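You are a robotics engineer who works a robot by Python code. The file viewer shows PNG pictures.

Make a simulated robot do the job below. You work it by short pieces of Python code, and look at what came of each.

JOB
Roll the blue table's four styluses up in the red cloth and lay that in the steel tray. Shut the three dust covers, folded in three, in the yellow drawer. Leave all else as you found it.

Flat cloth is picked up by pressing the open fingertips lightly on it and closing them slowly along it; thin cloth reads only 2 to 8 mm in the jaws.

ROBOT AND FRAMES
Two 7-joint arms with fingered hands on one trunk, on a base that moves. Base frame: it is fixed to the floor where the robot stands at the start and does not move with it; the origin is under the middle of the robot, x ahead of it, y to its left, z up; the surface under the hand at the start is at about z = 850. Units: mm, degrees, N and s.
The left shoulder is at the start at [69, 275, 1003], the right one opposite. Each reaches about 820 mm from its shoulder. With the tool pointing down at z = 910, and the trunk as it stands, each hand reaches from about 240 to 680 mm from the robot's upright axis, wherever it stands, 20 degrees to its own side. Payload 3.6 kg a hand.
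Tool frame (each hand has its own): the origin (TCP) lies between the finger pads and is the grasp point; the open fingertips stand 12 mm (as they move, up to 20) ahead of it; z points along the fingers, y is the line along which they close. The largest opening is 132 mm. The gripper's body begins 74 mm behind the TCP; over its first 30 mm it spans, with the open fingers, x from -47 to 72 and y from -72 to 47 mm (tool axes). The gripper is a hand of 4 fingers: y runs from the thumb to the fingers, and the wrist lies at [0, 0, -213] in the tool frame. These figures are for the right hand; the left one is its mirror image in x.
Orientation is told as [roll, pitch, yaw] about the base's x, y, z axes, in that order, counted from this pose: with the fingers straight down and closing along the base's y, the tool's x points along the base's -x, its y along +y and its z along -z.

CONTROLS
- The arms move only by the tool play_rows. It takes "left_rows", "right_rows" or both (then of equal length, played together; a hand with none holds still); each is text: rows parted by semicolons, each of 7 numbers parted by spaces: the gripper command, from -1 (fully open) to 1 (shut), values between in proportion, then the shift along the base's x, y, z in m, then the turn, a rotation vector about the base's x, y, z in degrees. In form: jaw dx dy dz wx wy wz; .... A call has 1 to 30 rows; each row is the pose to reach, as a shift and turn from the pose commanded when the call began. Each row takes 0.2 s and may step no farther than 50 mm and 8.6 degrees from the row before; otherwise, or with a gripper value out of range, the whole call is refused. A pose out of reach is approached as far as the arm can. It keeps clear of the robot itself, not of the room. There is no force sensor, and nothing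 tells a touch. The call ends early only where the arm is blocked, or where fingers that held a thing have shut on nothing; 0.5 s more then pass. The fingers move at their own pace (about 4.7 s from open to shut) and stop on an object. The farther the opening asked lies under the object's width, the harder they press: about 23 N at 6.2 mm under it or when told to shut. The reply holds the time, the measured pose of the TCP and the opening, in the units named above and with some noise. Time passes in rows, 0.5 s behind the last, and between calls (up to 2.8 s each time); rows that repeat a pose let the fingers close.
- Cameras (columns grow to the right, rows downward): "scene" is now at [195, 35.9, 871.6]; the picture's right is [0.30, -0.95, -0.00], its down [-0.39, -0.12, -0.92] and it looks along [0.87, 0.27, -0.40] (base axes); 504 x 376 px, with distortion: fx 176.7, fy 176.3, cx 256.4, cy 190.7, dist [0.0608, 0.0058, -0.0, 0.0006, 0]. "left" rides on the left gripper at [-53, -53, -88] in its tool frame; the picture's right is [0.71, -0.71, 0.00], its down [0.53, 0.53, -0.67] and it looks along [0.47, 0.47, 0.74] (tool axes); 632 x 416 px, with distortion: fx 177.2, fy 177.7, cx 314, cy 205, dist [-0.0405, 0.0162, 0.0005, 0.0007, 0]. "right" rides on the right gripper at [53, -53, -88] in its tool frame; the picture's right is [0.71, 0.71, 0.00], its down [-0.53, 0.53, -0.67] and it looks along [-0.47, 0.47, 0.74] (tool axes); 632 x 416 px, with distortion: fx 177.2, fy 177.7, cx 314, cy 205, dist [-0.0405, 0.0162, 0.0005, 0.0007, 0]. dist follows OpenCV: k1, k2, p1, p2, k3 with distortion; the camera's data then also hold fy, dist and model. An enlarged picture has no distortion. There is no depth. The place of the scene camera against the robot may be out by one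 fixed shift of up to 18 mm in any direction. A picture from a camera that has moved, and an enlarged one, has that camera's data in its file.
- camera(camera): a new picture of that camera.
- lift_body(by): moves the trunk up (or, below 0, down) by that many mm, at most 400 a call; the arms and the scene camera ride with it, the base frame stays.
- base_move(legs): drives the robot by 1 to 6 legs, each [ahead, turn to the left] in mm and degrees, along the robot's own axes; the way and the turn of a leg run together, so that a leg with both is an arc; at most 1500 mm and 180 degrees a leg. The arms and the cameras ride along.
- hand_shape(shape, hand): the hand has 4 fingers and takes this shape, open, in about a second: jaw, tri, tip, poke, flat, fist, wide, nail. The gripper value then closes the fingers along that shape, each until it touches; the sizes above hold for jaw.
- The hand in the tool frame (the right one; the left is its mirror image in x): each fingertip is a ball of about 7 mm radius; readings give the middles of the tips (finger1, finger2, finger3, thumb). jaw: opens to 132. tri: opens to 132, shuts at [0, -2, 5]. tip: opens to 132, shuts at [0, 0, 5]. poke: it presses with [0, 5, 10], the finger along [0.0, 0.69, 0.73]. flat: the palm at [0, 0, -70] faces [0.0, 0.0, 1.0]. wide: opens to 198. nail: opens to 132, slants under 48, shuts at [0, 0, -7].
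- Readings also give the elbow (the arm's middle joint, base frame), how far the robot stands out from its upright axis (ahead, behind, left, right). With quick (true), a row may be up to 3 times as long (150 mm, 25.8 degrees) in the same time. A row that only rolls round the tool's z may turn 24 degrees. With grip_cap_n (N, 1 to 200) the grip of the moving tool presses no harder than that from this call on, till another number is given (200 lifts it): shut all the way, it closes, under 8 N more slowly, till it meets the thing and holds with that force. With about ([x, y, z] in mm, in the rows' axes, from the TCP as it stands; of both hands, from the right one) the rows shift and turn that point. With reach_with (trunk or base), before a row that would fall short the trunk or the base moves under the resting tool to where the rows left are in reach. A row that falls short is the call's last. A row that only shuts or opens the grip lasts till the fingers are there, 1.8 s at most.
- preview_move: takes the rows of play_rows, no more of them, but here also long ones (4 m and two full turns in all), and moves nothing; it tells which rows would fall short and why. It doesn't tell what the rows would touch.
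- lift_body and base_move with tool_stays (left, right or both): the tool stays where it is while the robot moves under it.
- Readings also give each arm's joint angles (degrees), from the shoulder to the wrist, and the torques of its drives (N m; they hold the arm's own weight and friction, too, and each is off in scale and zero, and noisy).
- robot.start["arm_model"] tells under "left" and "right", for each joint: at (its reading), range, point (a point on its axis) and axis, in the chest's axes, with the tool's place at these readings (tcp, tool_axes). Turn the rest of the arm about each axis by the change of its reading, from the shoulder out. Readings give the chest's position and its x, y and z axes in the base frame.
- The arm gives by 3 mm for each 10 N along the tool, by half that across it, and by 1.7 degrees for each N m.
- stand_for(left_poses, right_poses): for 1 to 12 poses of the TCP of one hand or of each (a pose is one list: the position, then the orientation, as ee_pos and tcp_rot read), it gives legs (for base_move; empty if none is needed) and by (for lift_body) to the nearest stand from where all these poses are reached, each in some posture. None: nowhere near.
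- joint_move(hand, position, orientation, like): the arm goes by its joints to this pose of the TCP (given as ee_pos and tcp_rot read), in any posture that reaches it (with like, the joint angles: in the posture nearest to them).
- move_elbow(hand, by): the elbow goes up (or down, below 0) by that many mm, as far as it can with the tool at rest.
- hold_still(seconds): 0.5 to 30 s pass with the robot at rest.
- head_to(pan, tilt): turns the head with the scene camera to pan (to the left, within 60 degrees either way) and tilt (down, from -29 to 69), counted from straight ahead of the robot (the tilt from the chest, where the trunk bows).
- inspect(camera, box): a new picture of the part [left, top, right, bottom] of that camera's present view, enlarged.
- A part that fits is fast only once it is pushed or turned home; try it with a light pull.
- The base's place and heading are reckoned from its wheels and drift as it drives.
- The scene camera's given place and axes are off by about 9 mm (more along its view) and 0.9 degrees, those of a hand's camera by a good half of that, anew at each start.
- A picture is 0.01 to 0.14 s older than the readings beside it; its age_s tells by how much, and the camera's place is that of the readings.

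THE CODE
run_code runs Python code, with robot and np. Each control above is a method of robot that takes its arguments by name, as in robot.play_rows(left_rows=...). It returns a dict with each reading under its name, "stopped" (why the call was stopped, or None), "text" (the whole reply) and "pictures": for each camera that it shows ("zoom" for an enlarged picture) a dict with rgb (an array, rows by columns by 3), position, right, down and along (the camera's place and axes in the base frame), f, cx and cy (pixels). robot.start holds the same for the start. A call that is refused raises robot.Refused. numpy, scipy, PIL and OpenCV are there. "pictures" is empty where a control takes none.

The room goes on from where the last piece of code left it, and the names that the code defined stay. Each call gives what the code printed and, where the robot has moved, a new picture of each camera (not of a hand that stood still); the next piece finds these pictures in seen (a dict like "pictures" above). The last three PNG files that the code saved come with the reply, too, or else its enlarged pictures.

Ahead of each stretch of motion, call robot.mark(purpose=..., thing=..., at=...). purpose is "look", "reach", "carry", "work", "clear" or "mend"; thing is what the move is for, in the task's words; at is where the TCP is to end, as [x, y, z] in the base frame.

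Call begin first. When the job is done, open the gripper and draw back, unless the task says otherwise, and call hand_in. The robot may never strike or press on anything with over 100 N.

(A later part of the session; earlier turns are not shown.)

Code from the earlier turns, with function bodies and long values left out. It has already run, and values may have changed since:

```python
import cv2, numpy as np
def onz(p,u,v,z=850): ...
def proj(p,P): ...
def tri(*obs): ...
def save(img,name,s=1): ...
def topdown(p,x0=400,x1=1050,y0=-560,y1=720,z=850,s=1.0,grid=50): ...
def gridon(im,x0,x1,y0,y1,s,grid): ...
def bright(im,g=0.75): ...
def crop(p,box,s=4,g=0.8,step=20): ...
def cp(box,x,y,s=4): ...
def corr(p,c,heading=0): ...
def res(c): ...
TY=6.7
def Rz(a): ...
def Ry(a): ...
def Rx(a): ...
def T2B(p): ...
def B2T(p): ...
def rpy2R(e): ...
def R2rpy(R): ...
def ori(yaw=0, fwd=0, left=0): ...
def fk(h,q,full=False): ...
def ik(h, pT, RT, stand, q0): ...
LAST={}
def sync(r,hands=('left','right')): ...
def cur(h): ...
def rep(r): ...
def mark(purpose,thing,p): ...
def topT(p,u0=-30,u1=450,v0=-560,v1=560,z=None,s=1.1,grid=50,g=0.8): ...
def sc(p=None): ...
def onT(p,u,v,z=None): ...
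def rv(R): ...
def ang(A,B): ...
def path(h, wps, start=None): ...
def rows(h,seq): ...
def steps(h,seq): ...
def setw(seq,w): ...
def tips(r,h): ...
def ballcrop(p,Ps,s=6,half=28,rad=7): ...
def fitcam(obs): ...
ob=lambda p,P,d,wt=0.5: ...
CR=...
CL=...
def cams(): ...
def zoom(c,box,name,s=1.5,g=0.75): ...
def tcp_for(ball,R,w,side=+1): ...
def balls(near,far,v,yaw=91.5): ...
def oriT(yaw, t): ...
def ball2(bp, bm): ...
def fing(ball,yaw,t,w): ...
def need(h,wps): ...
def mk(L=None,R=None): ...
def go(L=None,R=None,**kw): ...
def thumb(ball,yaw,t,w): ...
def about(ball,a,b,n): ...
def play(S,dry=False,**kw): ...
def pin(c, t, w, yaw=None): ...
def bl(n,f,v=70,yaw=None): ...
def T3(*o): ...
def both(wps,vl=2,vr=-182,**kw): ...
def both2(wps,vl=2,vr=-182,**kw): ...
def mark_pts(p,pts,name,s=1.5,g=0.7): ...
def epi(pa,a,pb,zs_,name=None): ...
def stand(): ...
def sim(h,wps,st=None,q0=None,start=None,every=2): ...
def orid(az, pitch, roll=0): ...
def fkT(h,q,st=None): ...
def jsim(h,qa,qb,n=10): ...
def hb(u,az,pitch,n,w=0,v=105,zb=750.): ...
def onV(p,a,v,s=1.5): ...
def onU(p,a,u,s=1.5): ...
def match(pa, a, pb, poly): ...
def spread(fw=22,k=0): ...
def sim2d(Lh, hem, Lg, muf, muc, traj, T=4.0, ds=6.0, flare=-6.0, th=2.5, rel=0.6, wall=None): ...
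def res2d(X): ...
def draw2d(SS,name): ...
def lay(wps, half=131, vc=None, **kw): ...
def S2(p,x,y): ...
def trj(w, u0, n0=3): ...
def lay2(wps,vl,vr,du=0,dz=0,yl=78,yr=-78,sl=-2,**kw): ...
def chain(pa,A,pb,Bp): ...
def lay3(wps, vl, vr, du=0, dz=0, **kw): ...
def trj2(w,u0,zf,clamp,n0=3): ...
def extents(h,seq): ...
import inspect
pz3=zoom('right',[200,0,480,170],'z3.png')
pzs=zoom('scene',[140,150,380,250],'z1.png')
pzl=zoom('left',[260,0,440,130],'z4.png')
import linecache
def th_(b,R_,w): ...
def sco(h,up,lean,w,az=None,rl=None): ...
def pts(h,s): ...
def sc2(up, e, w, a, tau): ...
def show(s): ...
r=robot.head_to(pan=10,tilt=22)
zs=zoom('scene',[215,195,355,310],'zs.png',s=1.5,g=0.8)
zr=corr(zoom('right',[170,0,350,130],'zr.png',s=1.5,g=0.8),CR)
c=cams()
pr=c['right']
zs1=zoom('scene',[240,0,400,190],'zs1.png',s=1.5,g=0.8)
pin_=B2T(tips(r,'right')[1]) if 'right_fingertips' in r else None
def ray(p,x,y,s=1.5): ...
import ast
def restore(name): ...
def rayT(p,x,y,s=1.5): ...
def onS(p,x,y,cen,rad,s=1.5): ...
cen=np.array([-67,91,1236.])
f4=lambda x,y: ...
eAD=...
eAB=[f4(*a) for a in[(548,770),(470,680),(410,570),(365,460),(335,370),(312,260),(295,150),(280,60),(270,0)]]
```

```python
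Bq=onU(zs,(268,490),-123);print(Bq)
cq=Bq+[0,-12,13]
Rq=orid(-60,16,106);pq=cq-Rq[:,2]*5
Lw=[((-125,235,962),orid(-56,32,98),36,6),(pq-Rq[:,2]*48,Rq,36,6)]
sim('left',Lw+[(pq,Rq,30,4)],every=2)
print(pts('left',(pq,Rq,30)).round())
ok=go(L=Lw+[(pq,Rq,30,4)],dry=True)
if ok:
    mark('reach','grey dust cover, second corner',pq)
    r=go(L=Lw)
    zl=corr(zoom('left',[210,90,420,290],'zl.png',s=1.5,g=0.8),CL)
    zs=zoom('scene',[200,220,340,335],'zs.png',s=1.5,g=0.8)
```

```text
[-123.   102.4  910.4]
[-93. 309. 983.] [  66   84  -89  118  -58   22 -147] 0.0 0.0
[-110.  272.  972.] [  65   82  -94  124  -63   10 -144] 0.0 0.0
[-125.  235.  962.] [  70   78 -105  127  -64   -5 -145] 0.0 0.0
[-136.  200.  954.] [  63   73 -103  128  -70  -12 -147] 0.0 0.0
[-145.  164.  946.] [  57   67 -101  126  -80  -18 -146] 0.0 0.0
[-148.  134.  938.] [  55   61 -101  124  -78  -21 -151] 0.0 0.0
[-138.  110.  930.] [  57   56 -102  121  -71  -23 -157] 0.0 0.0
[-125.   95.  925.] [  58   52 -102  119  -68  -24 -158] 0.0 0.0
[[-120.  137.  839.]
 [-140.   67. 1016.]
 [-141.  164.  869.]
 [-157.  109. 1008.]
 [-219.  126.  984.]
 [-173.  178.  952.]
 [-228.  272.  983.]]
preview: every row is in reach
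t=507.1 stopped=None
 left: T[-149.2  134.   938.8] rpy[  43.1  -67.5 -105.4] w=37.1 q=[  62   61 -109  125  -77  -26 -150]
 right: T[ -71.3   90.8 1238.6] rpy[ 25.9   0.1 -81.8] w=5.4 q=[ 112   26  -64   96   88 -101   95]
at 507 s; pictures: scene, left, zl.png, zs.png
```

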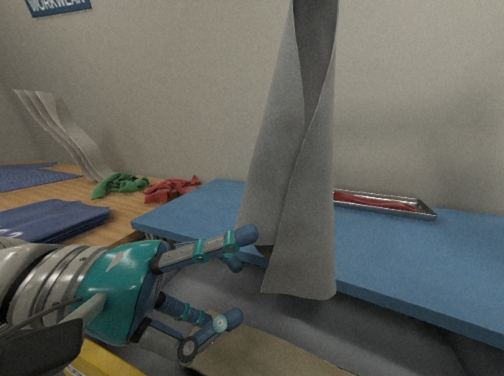

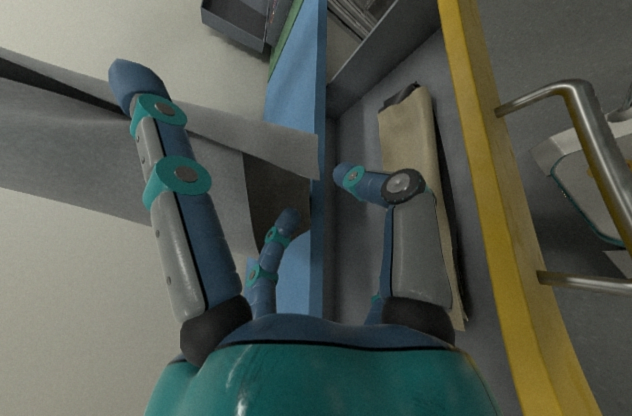

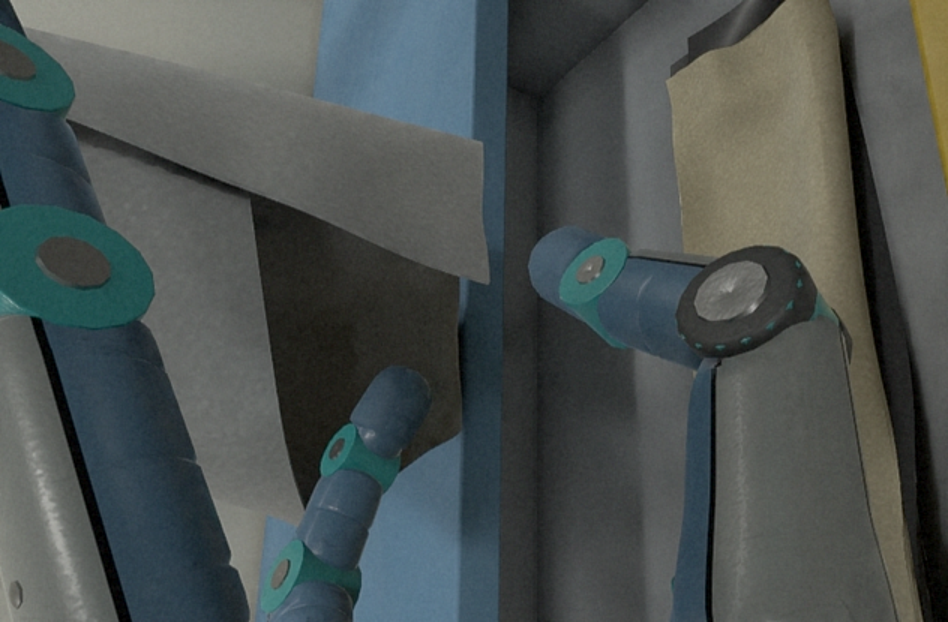

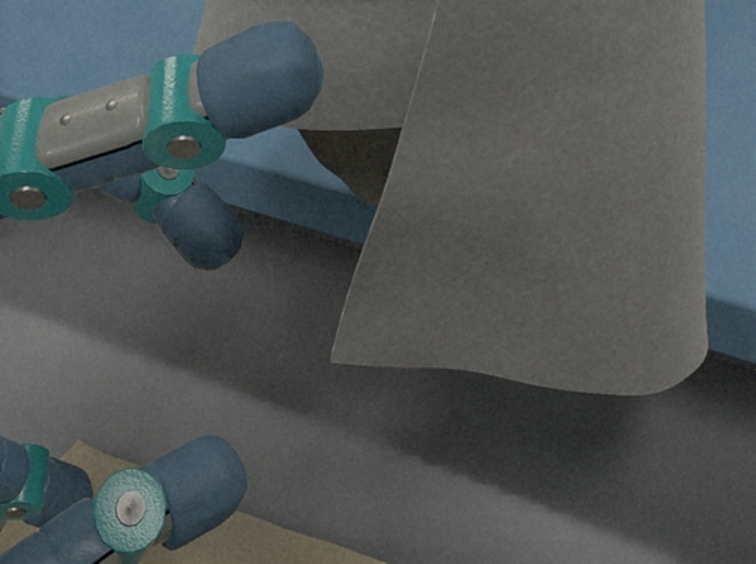

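```python
tp=[B2T(x) for x in tips(r,'left')];print(np.round(tp,1))
print('scene sees',onU(zs,(212,240),tp[1][0]),onU(zs,(212,472),tp[3][0]))
off=((tp[1]-onU(zs,(212,238),tp[1][0]))+(tp[3]-onU(zs,(212,472),tp[3][0])))/2;print(off)
print('raw',T3((zs,331,362),(zl,489,283)))
zs_=dict(zs);zs_['position']=np.array(zs['position'])+Rz(TY)@off
Bq,e=T3((zs_,331,362),(zl,489,283));print(Bq,e)
print('AB',[match(zs_,a,zl,[(489,283),(400,252),(250,195),(70,122)]) for a in[(345,300),(365,245),(400,130)]])
print('BC',[match(zs_,a,zl,[(489,283),(484,240),(483,200),(483,143)]) for a in[(400,367),(470,372),(560,388)]])
```

```text
[[-161.9  105.7 1027.7]
 [-126.2  138.9  943.5]
 [-144.9  177.6  852.6]
 [-168.   119.6  930.7]]
scene sees [-126.2  134.9  943.9] [-168.   114.5  929.8]
[-0.   4.6 -0.1]
raw (array([-126.2,  104.2,  918.8]), 1.3)
[-130.4  107.1  922.7] 0.3
AB [(array([-127.6,  104.9,  939.8]), 0.1), (array([-123.2,  101.8,  953. ]), 0.1), (array([-118.3,   96.4,  983.1]), 0.1)]
BC [(array([-125.5,   91.6,  921.8]), 0.0), (array([-116.7,   76.5,  916.6]), 0.0), (array([-109.8,   55.9,  912.6]), 0.0)]
at 507 s; pictures: none, as the robot has not moved
```

```python
cq=np.array([-123.5,93,934.]);Rq=orid(-63,14,104);pq=cq-Rq[:,2]*2.5
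r=go(L=[(pq,Rq,28,6),(None,None,0,6),(None,None,0,1)])
print(r['left_fingertips'],r['left_grip_width'])
zl=corr(zoom('left',[240,130,390,260],'zl.png',s=1.5,g=0.8),CL)
zs=zoom('scene',[200,220,340,335],'zs.png',s=1.5,g=0.8)
```

```text
t=511.8 stopped=None
 left: T[-125.7   95.1  935.3] rpy[  44.2  -70.3 -108.9] w=9.9 q=[  62   53 -105  118  -80  -24 -144]
 right: T[ -71.4   90.9 1238.6] rpy[ 25.9   0.1 -81.8] w=5.4 q=[ 112   26  -64   96   88 -101   95]
[[-79.0, -0.2, 2.0], [0.3, 4.1, 1.1], [81.1, -0.1, 1.5], [-0.3, -5.8, 1.8]] 9.9
at 512 s; pictures: scene, left, zl.png, zs.png
```

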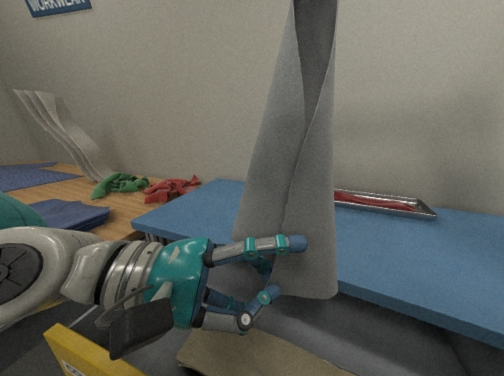

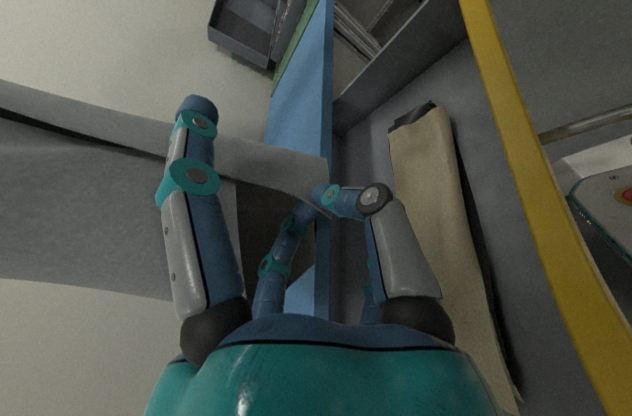

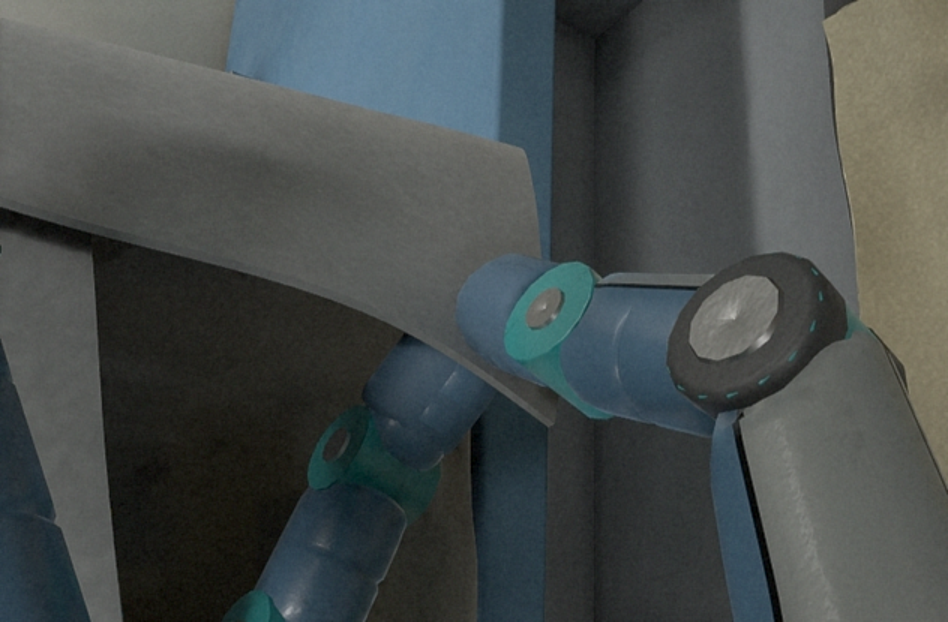

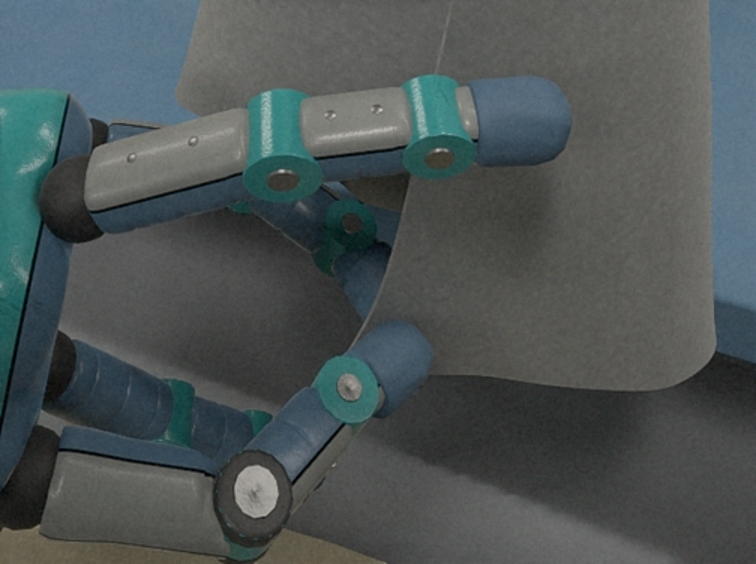

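```python
Lw=[((-108,182,985),Rz(16)@Rx(-50)@ori(-90,0)@Rz(12),0,7),((-84,228,1068),Rz(4)@Rx(-26)@ori(-98,3),0,7),((-72,238,1165),Rx(-6)@ori(-101,4),0,7)]
Rw=[((-72,45,1245),Rx(12)@ori(-110,18),0,7),((-72,-25,1225),Rx(28)@ori(-143,7),0,7),((-72,-72,1165),Rx(40)@ori(-170,-2),0,7)]
S=mk(Lw,Rw)
print([round(float(np.linalg.norm(a[0]-b[0]))) for a,b in zip(S['left'],S['right'])])
print([np.round((lambda x:x if x[1]*0+x[2]-x[1]>0 else -x)(s[1][:,0])*78).tolist() for s in S['left'][::3]])
sim('left',Lw,every=3);sim('right',Rw,every=3)
print(play(S,dry=True))
```

```text
[305, 302, 299, 297, 296, 296, 296, 295, 295, 295, 296, 297, 298, 298, 297, 296, 296, 298, 302, 307, 310]
[[-8.0, -27.0, 73.0], [-4.0, -40.0, 67.0], [-2.0, -52.0, 58.0], [-3.0, -61.0, 48.0], [-5.0, -68.0, 37.0], [-9.0, -73.0, 25.0], [-13.0, -76.0, 12.0]]
[-119.  129.  951.] [  69   60 -105  121  -83  -12 -135] 0.0 0.0
[-111.  172.  976.] [ 101   57 -133  120 -111  -16  -93] 0.0 0.0
[-101.  199. 1005.] [ 117   53 -144  118 -138  -18  -58] 0.0 0.0
[ -90.  220. 1042.] [ 124   51 -144  116 -161  -18  -32] 21.8 4.1
[ -82.  230. 1082.] [ 130   46 -144  117 -161  -16  -29] 59.5 11.3
[ -76.  235. 1132.] [ 140   39 -144  119 -161  -14  -23] 102.2 17.1
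[ -72.  238. 1165.] [ 152   30 -144  121 -161  -17  -14] 142.3 16.5
[ -71.   75. 1241.] [ 109   30  -62   99   90 -100  105] 0.0 0.0
[ -72.   53. 1245.] [105  35 -58 104  93 -98 119] 0.0 0.0
[ -72.   26. 1243.] [100  42 -54 109  96 -94 131] 0.0 0.0
[ -72.   -6. 1233.] [ 92  51 -49 115 100 -88 143] 0.0 0.0
[ -72.  -33. 1219.] [ 83  58 -45 119 103 -81 151] 0.0 0.0
[ -72.  -57. 1188.] [ 73  65 -42 122 107 -73 156] 0.0 0.0
[ -72.  -72. 1165.] [ 65  68 -41 124 109 -68 158] 0.0 0.0
preview: every row is in reach
True
at 513 s; pictures: scene
```

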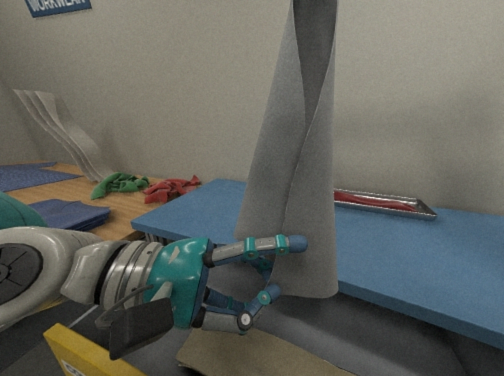

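```python
def simq(h,wps):
    st=stand();q=np.array(LAST[h+'_joint angles']);Q=[];E=0
    for p_,R_,w_ in path(h,wps):
        q,e,a=ik(h,p_,R_,st,q);Q.append(q);E=max(E,e,a)
    return np.array(Q),E
for az1 in(-60,-70,-80):
  for pt1 in(45,55):
    for az2 in(-60,-80):
        Lw=[((-108,182,985),orid(az1,pt1,100+(az1+60)*0.6),0,7),((-84,228,1068),orid(az2,68,97+(az2+70)),0,7),((-72,238,1165),Rx(-6)@ori(-101,4),0,7)]
        Q,E=simq('left',Lw)
        print(az1,pt1,az2,round(E,1),'j5',Q[:,4].min().round(),Q[:,4].max().round(),'j7',Q[:,6].min().round(),'step',np.abs(np.diff(Q,axis=0)).max().round(),Q[-1].round(),[np.round(np.degrees(np.arctan2(w[1][1,1],w[1][0,1]))) for w in Lw])
```

```text
-60 45 -60 0.0 j5 -75.0 -30.0 j7 -161.0 step 8.0 [ 143.   49. -137.  105.  -33.   53. -161.] [np.float64(23.0), np.float64(14.0), np.float64(-11.0)]
-60 45 -80 0.0 j5 -75.0 -30.0 j7 -158.0 step 8.0 [ 140.   51. -133.  105.  -37.   54. -158.] [np.float64(23.0), np.float64(13.0), np.float64(-11.0)]
-60 55 -60 0.0 j5 -71.0 -25.0 j7 -161.0 step 12.0 [ 143.   49. -137.  105.  -32.   52. -161.] [np.float64(22.0), np.float64(14.0), np.float64(-11.0)]
-60 55 -80 0.0 j5 -72.0 -24.0 j7 -162.0 step 12.0 [ 143.   49. -137.  105.  -32.   52. -162.] [np.float64(22.0), np.float64(13.0), np.float64(-11.0)]
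-70 45 -60 0.0 j5 -77.0 -46.0 j7 -150.0 step 7.0 [ 133.   56. -122.  105.  -46.   60. -150.] [np.float64(17.0), np.float64(14.0), np.float64(-11.0)]
-70 45 -80 0.0 j5 -77.0 -47.0 j7 -148.0 step 7.0 [ 130.   58. -117.  106.  -49.   62. -148.] [np.float64(17.0), np.float64(13.0), np.float64(-11.0)]
-70 55 -60 0.0 j5 -73.0 -37.0 j7 -157.0 step 10.0 [ 140.   51. -133.  105.  -37.   55. -157.] [np.float64(17.0), np.float64(14.0), np.float64(-11.0)]
-70 55 -80 0.0 j5 -73.0 -34.0 j7 -155.0 step 10.0 [ 138.   53. -130.  105.  -40.   56. -155.] [np.float64(17.0), np.float64(13.0), np.float64(-11.0)]
-80 45 -60 0.0 j5 -79.0 -62.0 j7 -142.0 step 12.0 [ 113.   61.  -94.  106.  -62.   75. -139.] [np.float64(11.0), np.float64(14.0), np.float64(-11.0)]
-80 45 -80 0.0 j5 -79.0 -62.0 j7 -142.0 step 12.0 [ 113.   61.  -94.  106.  -62.   75. -138.] [np.float64(11.0), np.float64(13.0), np.float64(-11.0)]
-80 55 -60 0.0 j5 -75.0 -46.0 j7 -150.0 step 9.0 [ 133.   56. -122.  105.  -46.   60. -150.] [np.float64(12.0), np.float64(14.0), np.float64(-11.0)]
-80 55 -80 0.0 j5 -75.0 -46.0 j7 -148.0 step 9.0 [ 131.   57. -119.  106.  -49.   62. -148.] [np.float64(12.0), np.float64(13.0), np.float64(-11.0)]
at 513 s; pictures: none, as the robot has not moved
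```

```python
Lw=[((-108,182,985),orid(-72,46,112),0,7),((-84,228,1068),orid(-72,70,114),0,7),((-72,238,1165),Rx(-8)@ori(-101,4),0,7)]
Q,E=simq('left',Lw);print(E,Q[::3].round())
S=mk(Lw,Rw)
o=[]
for a,b in zip(S['left'],S['right']):
    e=b[0]-a[0];e/=np.linalg.norm(e);x=a[1][:,0];x=x if x@e>0 else -x
    o.append(round(float((x*78-e*78)[0])))
print(o)
if E<1 and Q[:,4].min()>-130 and max(o)<0:
    mark('work','grey dust cover',(-72,238,1165))
    r=play(S)
    print(r['left_grip_width'],r['right_grip_width'])
    r=robot.head_to(pan=0,tilt=12);LAST.update(r)
    ps=sc();save(bright(ps['rgb'],0.8),'s.png',2)
    c=cams();save(bright(c['left']['rgb'],0.8),'l.png',1.5);save(bright(c['right']['rgb'],0.8),'r.png',1.5)
```

```text
0.0002945838332647256 [[  64.   54. -106.  119.  -79.  -21. -144.]
 [  79.   61. -111.  122.  -72.   -6. -145.]
 [  90.   65. -111.  122.  -69.   14. -144.]
 [ 101.   66. -113.  120.  -67.   28. -140.]
 [ 109.   64. -112.  117.  -63.   41. -139.]
 [ 115.   63. -110.  113.  -59.   52. -141.]
 [ 121.   62. -108.  108.  -56.   63. -143.]]
[-22, -21, -21, -21, -21, -21, -21, -20, -18, -17, -16, -14, -13, -13, -13, -13, -14, -14, -14, -15, -15]
t=517.3 stopped=None
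 left: T[ -72.8  237.3 1166. ] rpy[   5.3   -7.1 -101.1] w=9.3 q=[ 125   61 -109  106  -53   66 -145]
 right: T[ -73.1  -70.9 1166. ] rpy[ -40.1    5.  -171.4] w=5.4 q=[ 66  69 -42 124 109 -66 159]
9.3 5.4
at 519 s; pictures: scene, right, left, s.png, l.png, r.png
```

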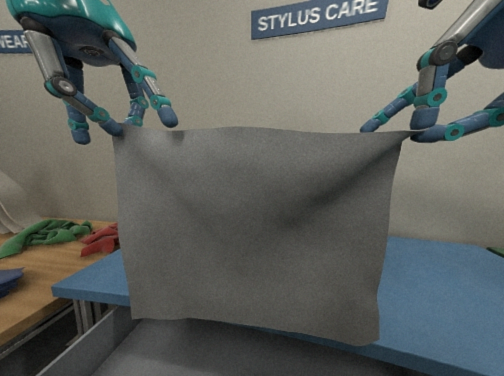

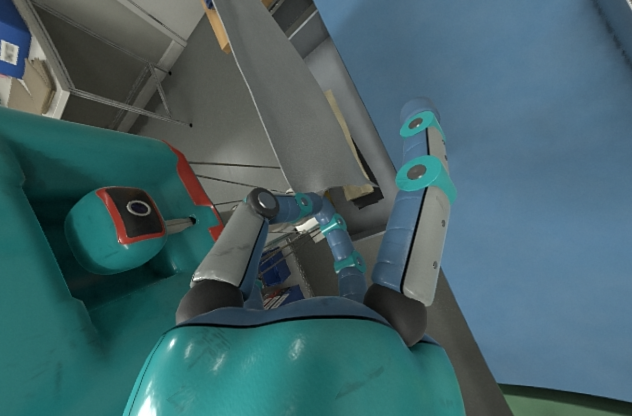

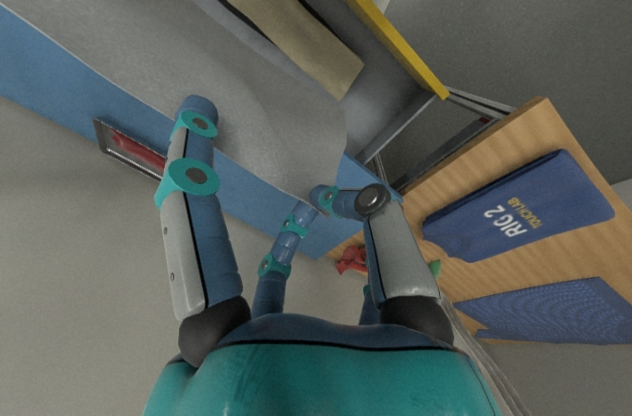

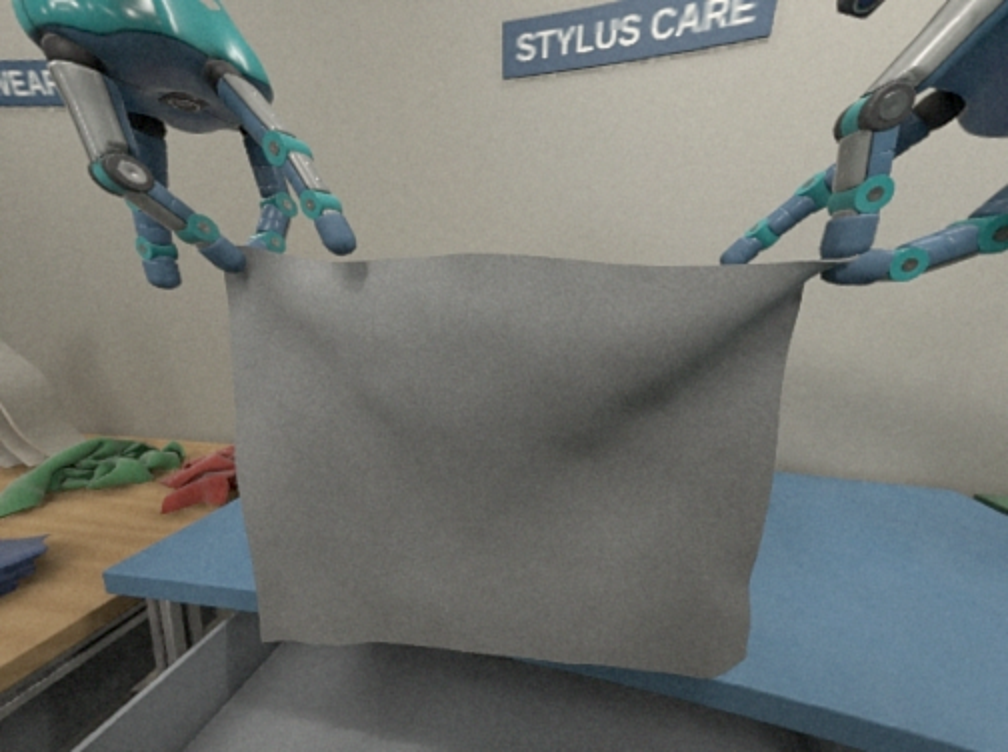

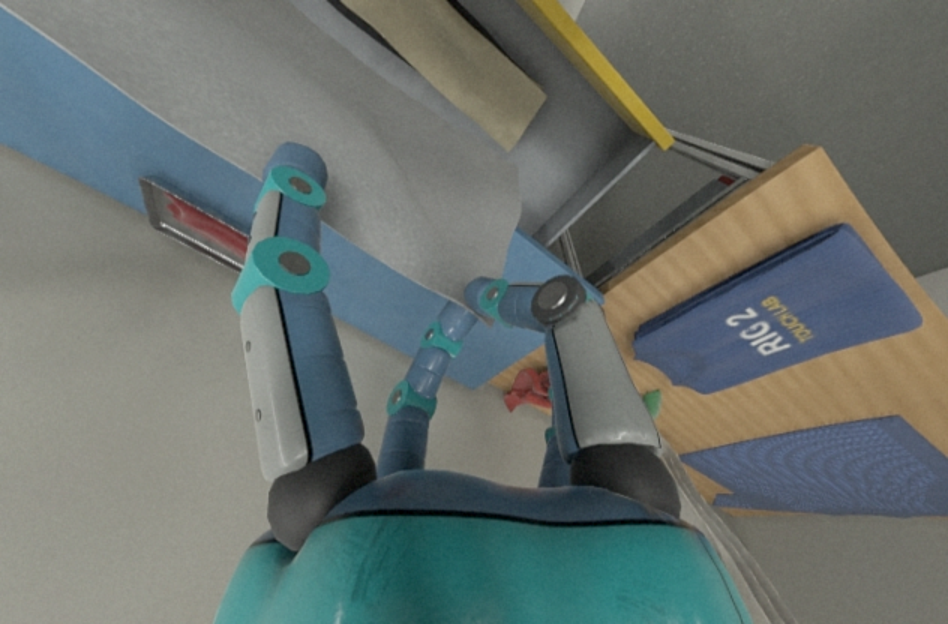

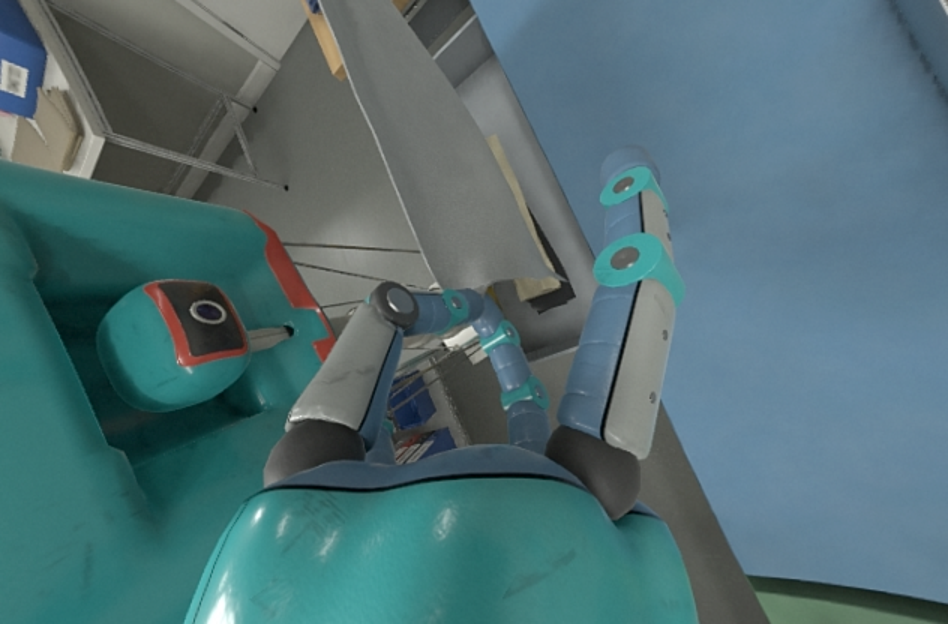

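```python
p=ps
print('BR',T3(S2(p,745,658),(c['right'],568,282)),'BL',T3(S2(p,260,640),(c['left'],515,150)))
for u in(-80,-65,-50): print(u,'BL',onU(p,(260,640),u,2).round(),'BR',onU(p,(745,658),u,2).round(),'BR2',onU(p,(715,676),u,2).round(),'TL',onU(p,(232,247),u,2).round(),'top mid',onU(p,(490,254),u,2).round(),'bot mid',onU(p,(500,657),u,2).round())
top=[(430,285),(415,235),(392,180),(378,135),(355,90),(335,40),(322,0)]
print('top edge',[match(p,(x*.75,y*.75),c['right'],top) for x,y in((790,263),(720,266),(640,266),(560,258),(480,254))])
print([B2T(x).round(1) for x in tips(r,'left')],[B2T(x).round(1) for x in tips(r,'right')])
# stack corners from the earlier pictures
print('beige',[onT(pzs,x/1.5,y/1.5,742).round() for x,y in((145,192),(80,287),(617,252),(615,380),(360,218),(350,335))])
print('beige tri',T3((pzs,617,252),(pz3,301,474)),T3((pzs,615,380),(pz3,203,208)),T3((pzs,145,192),(pzl,238,502)),T3((pzs,80,287),(pzl,570,543)))
```

```text
BR (array([-45.4, -80.7, 916.6]), 1.7) BL (array([-92.7, 235.4, 914.7]), 0.5)
-80 BL [-80. 249. 899.] BR [-80. -62. 951.] BR2 [-80. -49. 936.] TL [ -80.  230. 1168.] top mid [ -80.   79. 1164.] bot mid [-80.  73. 918.]
-65 BL [-65. 267. 880.] BR [-65. -69. 937.] BR2 [-65. -55. 920.] TL [ -65.  246. 1171.] top mid [ -65.   83. 1167.] bot mid [-65.  77. 900.]
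-50 BL [-50. 284. 861.] BR [-50. -77. 922.] BR2 [-50. -61. 904.] TL [ -50.  262. 1173.] top mid [ -50.   87. 1169.] bot mid [-50.  80. 883.]
top edge [(array([ -92.6,  -50. , 1155.1]), 0.2), (array([ -88.6,  -26.6, 1155.3]), 0.2), (array([ -86.5,    5.9, 1156.5]), 0.1), (array([ -80.9,   43.1, 1161.6]), 0.1), (array([ -77. ,   85.4, 1164.9]), 0.0)]
[array([ -87.5,  162.6, 1170.9]), array([ -69.3,  236.4, 1164.8]), array([ -58. ,  309.5, 1151.4]), array([ -77.6,  238.4, 1163.7])] [array([   1.5,  -56.7, 1168.9]), array([ -71.9,  -74.6, 1157.4]), array([-147.6,  -79.5, 1156. ]), array([ -73. ,  -73.4, 1164. ])]
beige [array([-71., 230., 742.]), array([-152.,  238.,  742.]), array([-64., -92., 742.]), array([-154.,  -86.,  742.]), array([-66.,  77., 742.]), array([-154.,   66.,  742.])]
beige tri (array([-70.7, -85.1, 753.7]), 3.2) (array([-153.2,  -82.6,  743. ]), 3.1) (array([-55.9, 245.2, 721.3]), 1.3) (array([-151.5,  243.1,  738.2]), 2.4)
at 519 s; pictures: none, as the robot has not moved
```

```python
def lay4(wps,vl,vr,du=0,dz=0,**kw):
    # (u, TCP z, left fwd lean, right fwd lean, right inward lean, right yaw, rows)
    L=[((u,vl,z),Rx(-6)@ori(-101,fl),None,n) for u,z,fl,fr,s,y,n in wps]
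    R=[((u+du,vr,z+dz),Rx(s)@ori(y,fr),None,n) for u,z,fl,fr,s,y,n in wps]
    return go(L=L,R=R,**kw),L,R
A0=[(-100,1120,3,-4,42,-172,5),(-152,1030,2,-8,44,-172,7)]
A=[(-160,1010,2,-8,44,-172,3),(-138,993,2,-8,44,-173,4),(-108,965,3,-6,43,-175,4),(-68,923,5,-4,42,-178,5)]
B=[(-106,892,2,-10,40,-176,5),(-164,845,-2,-20,38,-176,6),(-133,808,3,-14,34,-176,5),(-92,776,8,-2,30,-176,5)]
ok,L,R=lay4(A0+A+B,238,-79,dry=True);print(ok)
for h,w in(('left',L),('right',R)):
    Q,E=simq(h,w);print(h,E,Q.min(0).round(),Q.max(0).round())
def ext2(h,w):
    sg=1 if h=='right' else -1
    for p_,R_,_,n in w:
        p_=np.array(p_,float);print(np.round(p_),[np.round(p_+R_@np.array(x)).tolist() for x in([78,0,4],[-78,0,4],[0,50,-28],[0,-50,-28],[53*sg,-53,-88])])
ext2('left',L[-4:]);ext2('right',R[-4:])
```

```text
preview: every row is in reach
True
left 0.0002425007411911847 [  84.   34. -129.   97. -113.   28. -144.] [ 124.   61. -110.  129.  -54.   64. -105.]
right 0.0001583164514873751 [ 34.  48. -68. 103.  65. -66. 136.] [ 64.  71. -42. 138. 109. -47. 158.]
[-106.  238.  892.] [[-91.0, 314.0, 881.0], [-121.0, 161.0, 896.0], [-58.0, 232.0, 923.0], [-156.0, 250.0, 917.0], [-171.0, 205.0, 982.0]]
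[-164.  238.  845.] [[-149.0, 314.0, 833.0], [-179.0, 161.0, 850.0], [-114.0, 231.0, 872.0], [-212.0, 251.0, 874.0], [-223.0, 206.0, 939.0]]
[-133.  238.  808.] [[-118.0, 314.0, 797.0], [-148.0, 161.0, 811.0], [-85.0, 232.0, 839.0], [-183.0, 250.0, 832.0], [-200.0, 205.0, 897.0]]
[-92. 238. 776.] [[-77.0, 314.0, 766.0], [-106.0, 161.0, 778.0], [-47.0, 232.0, 811.0], [-145.0, 250.0, 796.0], [-166.0, 205.0, 858.0]]
[-106.  -79.  892.] [[-30.0, -64.0, 882.0], [-183.0, -89.0, 896.0], [-98.0, -135.0, 881.0], [-105.0, -59.0, 946.0], [-42.0, -86.0, 988.0]]
[-164.  -79.  845.] [[-92.0, -56.0, 824.0], [-238.0, -97.0, 860.0], [-151.0, -134.0, 834.0], [-158.0, -57.0, 897.0], [-88.0, -75.0, 932.0]]
[-133.  -79.  808.] [[-58.0, -62.0, 792.0], [-209.0, -92.0, 817.0], [-123.0, -135.0, 802.0], [-130.0, -53.0, 859.0], [-64.0, -73.0, 901.0]]
[-92. -79. 776.] [[-14.0, -71.0, 773.0], [-170.0, -83.0, 772.0], [-88.0, -136.0, 775.0], [-95.0, -50.0, 825.0], [-40.0, -73.0, 879.0]]
at 520 s; pictures: scene
```

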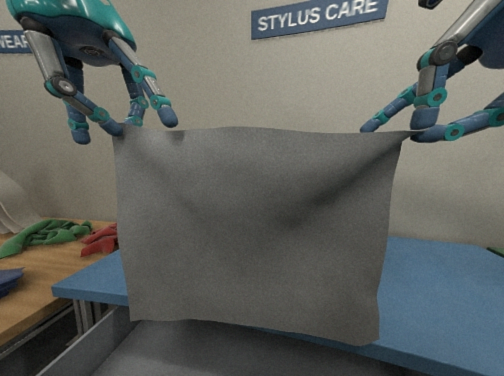

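```python
mark('carry','grey dust cover',(-152,80,1030))
r,L,R=lay4(A0,238,-79)
print(r['left_grip_width'],r['right_grip_width'])
r=robot.head_to(pan=5,tilt=50);LAST.update(r)
ps=sc();save(bright(ps['rgb'],0.7),'s.png',2)
c=cams();save(bright(c['left']['rgb'],0.7),'l.png',1.5);save(bright(c['right']['rgb'],0.7),'r.png',1.5)
```

```text
t=522.6 stopped=None
 left: T[-153.3  237.4 1030.7] rpy[   3.    -5.7 -100.9] w=9.3 q=[ 120   59 -122  128  -74   45 -125]
 right: T[-153.5  -77.9 1030.5] rpy[ -44.7   -0.1 -169. ] w=5.4 q=[ 44  70 -49 138  94 -51 157]
9.3 5.4
at 524 s; pictures: scene, right, left, s.png, l.png, r.png
```

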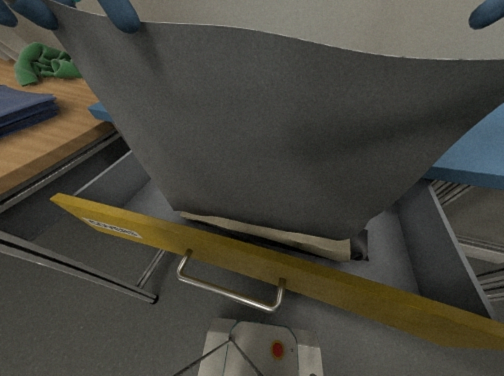

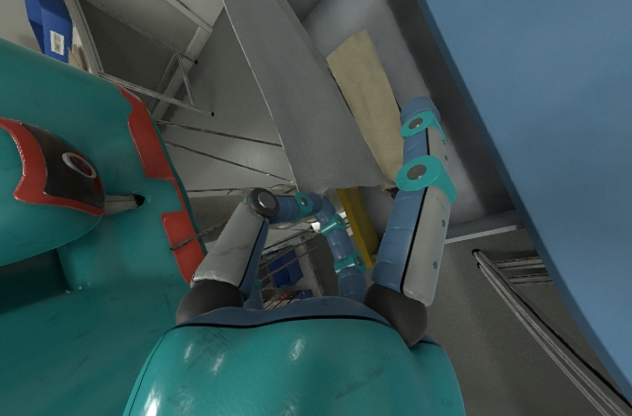

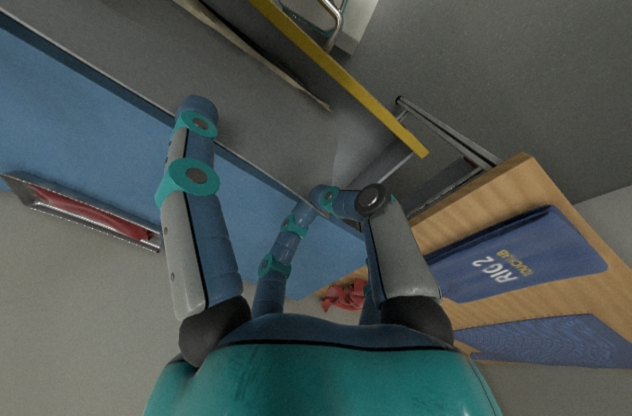

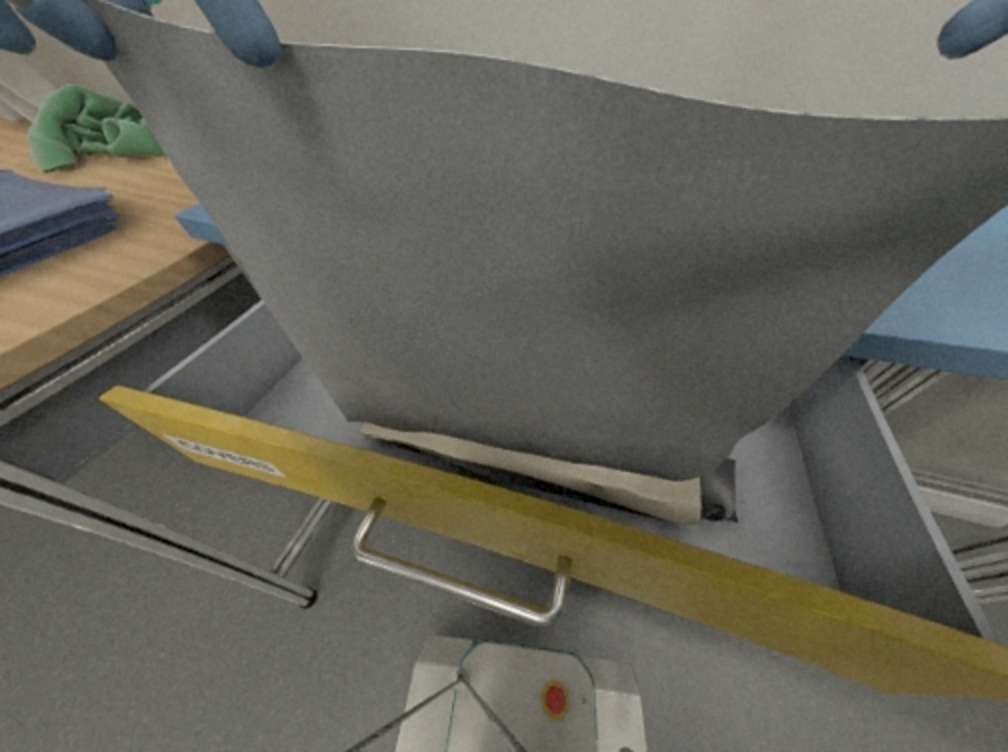

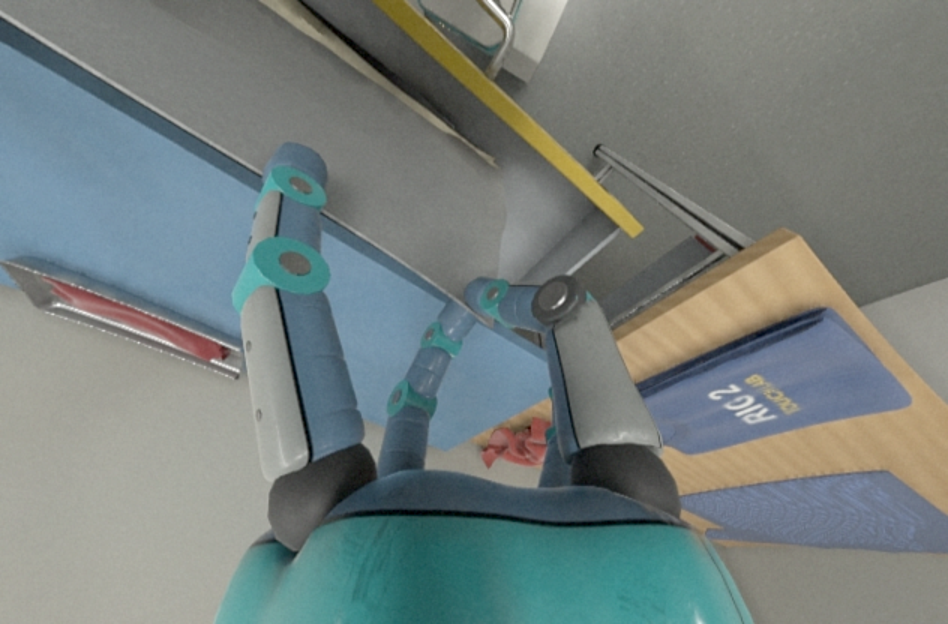

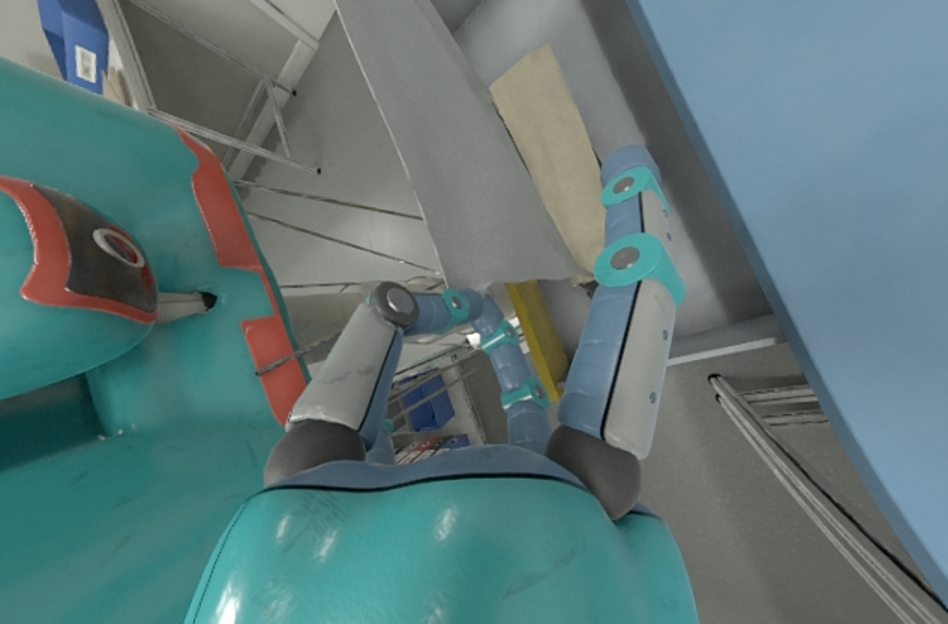

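```python
zs=zoom('scene',[160,185,390,275],'zs.png',s=1.5,g=0.6)
zr=corr(zoom('right',[290,20,420,205],'zr.png',s=1.5,g=0.7),CR)
zl=corr(zoom('left',[160,0,360,140],'zl.png',s=1.5,g=0.7),CL)
```

```text
at 524 s; pictures: zs.png, zr.png, zl.png
```

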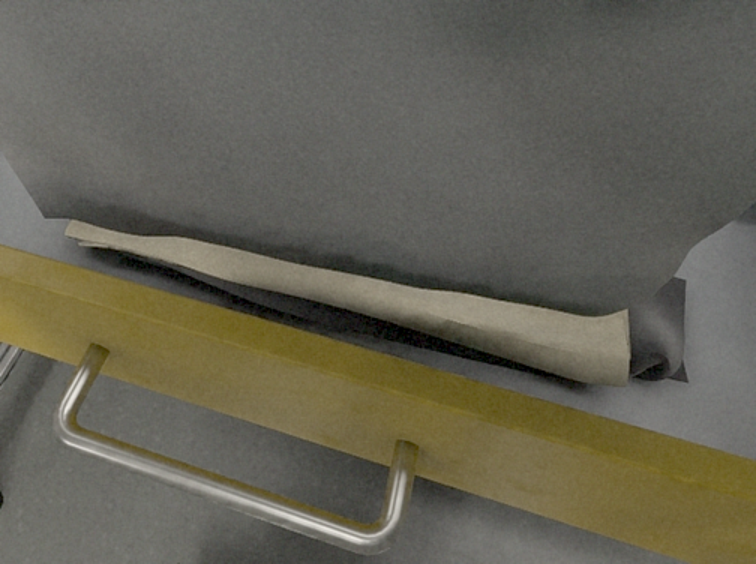

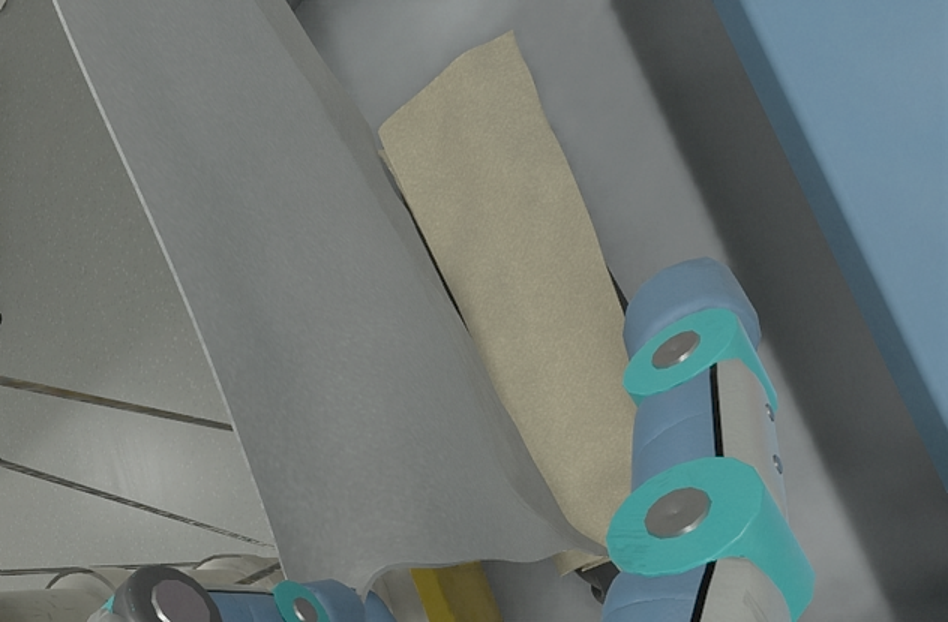

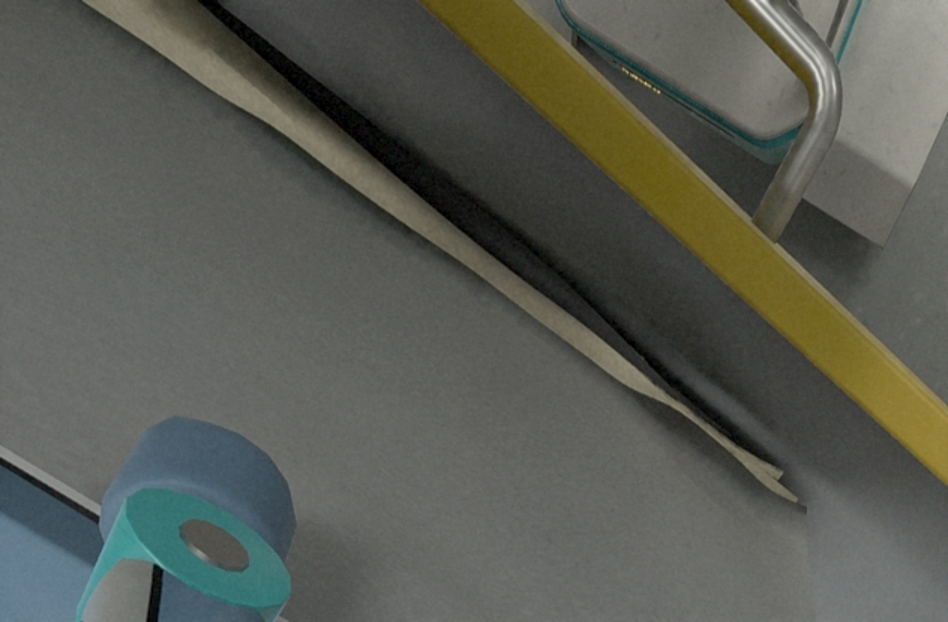

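```python
pe=[(378,145),(410,220),(470,340),(520,440),(565,515),(607,548)]
for a in[(120,232),(190,238),(280,260),(400,283),(500,302),(590,317),(640,303),(670,280)]: print(a,match(zs,a,zr,pe))
print('BL',T3((zs,45,218),(zl,806,508)))
print('beige near-left',T3((zs,65,234),(zr,379,131)),T3((zl,797,502),(zr,379,131)),'near right',T3((zs,627,385),(zr,562,575)))
print('far edge',[onT(zr,x/1.5,y/1.5,746).round() for x,y in((513,31),(545,120),(580,200),(612,280))])
SS=[]
for nm,W1 in dict(a=[(-68,923,0),(-106,892,5),(-164,845,6),(-133,808,5),(-92,776,5)],b=[(-68,923,0),(-106,890,5),(-168,842,6),(-136,808,5),(-88,776,5)]).items():
  for Lg in(12,16,20):
    s=sim2l(256,13,Lg,0.8,0.8,trj2(W1,-154,746,0),T=4.6,ds=5.,rel=0.6,th=3.);SS.append(s);print(nm,Lg,res2d(s[-1]))
draw2d(SS[:3],'m.png')
```

```text
(120, 232) (array([-148.5,  200.5,  758.1]), 0.3)
(190, 238) (array([-147. ,  154.8,  768.5]), 0.1)
(280, 260) (array([-145.2,  103. ,  766.3]), 0.4)
(400, 283) (array([-142.2,   37.1,  768.1]), 0.2)
(500, 302) (array([-138.6,  -15. ,  767.2]), 0.2)
(590, 317) (array([-128.5,  -63. ,  756.7]), 0.0)
(640, 303) (array([-123. ,  -78.4,  775.4]), 3.0)
(670, 280) (array([-121.9,  -80.7,  800.7]), 4.5)
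BL (array([-152.5,  248.7,  757.4]), 1.0)
beige near-left (array([-147.4,  247. ,  737.7]), 2.8) (array([-148.2,  247.2,  740.4]), 1.9) near right (array([-154.4,  -81.4,  747.1]), 2.7)
far edge [array([-55., 230., 746.]), array([-60., 171., 746.]), array([-61., 117., 746.]), array([-64.,  66., 746.])]
a 12 (array([ 0., 83., -3., 85., 15.]), array([0.3, 0.7]))
a 16 (array([-1., 81., -4., 81., 19.]), array([0.3, 0.7]))
a 20 (array([-0., 82., -6., 69., 22.]), array([0.3, 0.7]))
b 12 (array([-0., 84.,  0., 89., 16.]), array([0.3, 0.7]))
b 16 (array([-1., 81., -1., 86., 18.]), array([0.3, 0.7]))
b 20 (array([-0., 83., -3., 75., 22.]), array([0.3, 0.7]))
at 524 s; pictures: m.png
```

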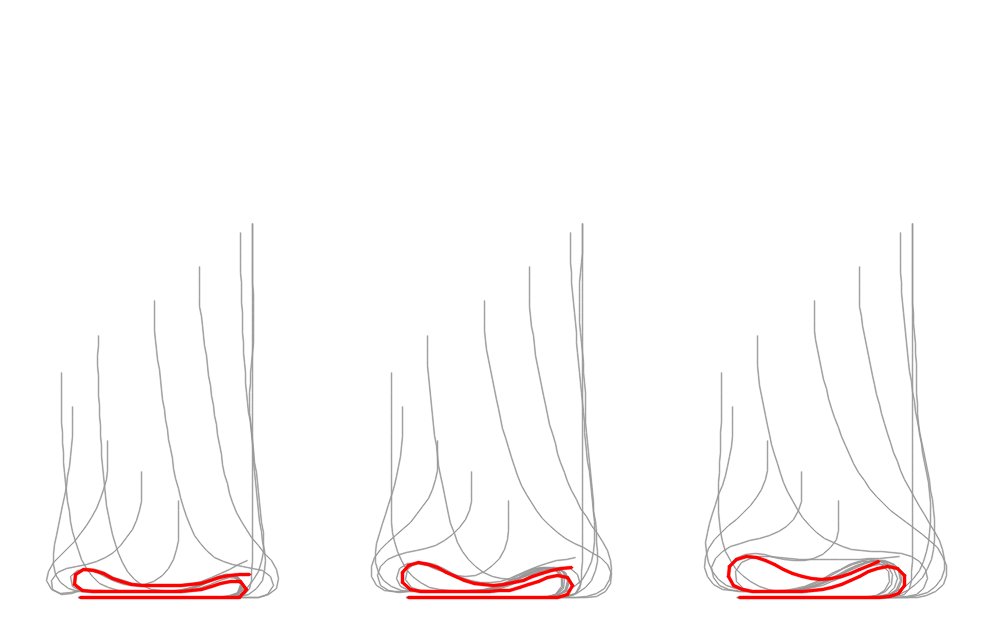

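```python
def lay5(wps,vl=238,vr=-79,**kw):
    # (u left, u right, z left, z right, left fwd, right fwd, right inward lean, right yaw, rows)
    L=[((ul,vl,zl_),Rx(-6)@ori(-101,fl),None,n) for ul,ur,zl_,zr_,fl,fr,s,y,n in wps]
    R=[((ur,vr,zr_),Rx(s)@ori(y,fr),None,n) for ul,ur,zl_,zr_,fl,fr,s,y,n in wps]
    return go(L=L,R=R,**kw),L,R
A=[(-158,-170,1019,1021,2,-10,45,-172,4),(-137,-149,1001,1003,2,-9,45,-174,4),(-107,-117,973,975,3,-7,44,-177,4),(-65,-71,930,931,5,-5,42,-180,5)]
ok,L,R=lay5(A,dry=True)
Q,E=simq('right',R);print(E,Q.min(0).round(),Q.max(0).round())
if ok:
    mark('work','grey dust cover',(-68,80,930))
    r,L,R=lay5(A)
    print(r['left_grip_width'],r['right_grip_width'])
    ps=sc()
    zs=zoom('scene',[160,150,400,275],'zs.png',s=1.5,g=0.6)
    c=cams();save(bright(c['left']['rgb'],0.7),'l.png',1.5);save(bright(c['right']['rgb'],0.7),'r.png',1.5)
```

```text
preview: every row is in reach
9.592483350275007e-05 [ 40.  60. -56. 116.  91. -51. 147.] [ 43.  70. -50. 139.  94. -49. 156.]
t=527.8 stopped=None
 left: T[-65.9 237.1 929.9] rpy[   5.9   -5.2 -100.9] w=9.3 q=[ 104   46 -123  107  -80   38 -129]
 right: T[-72.9 -77.6 931.5] rpy[ -42.4   -3.6 -176.5] w=5.4 q=[ 40  60 -56 117  90 -50 148]
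9.3 5.4
at 528 s; pictures: scene, right, left, zs.png, l.png, r.png
```

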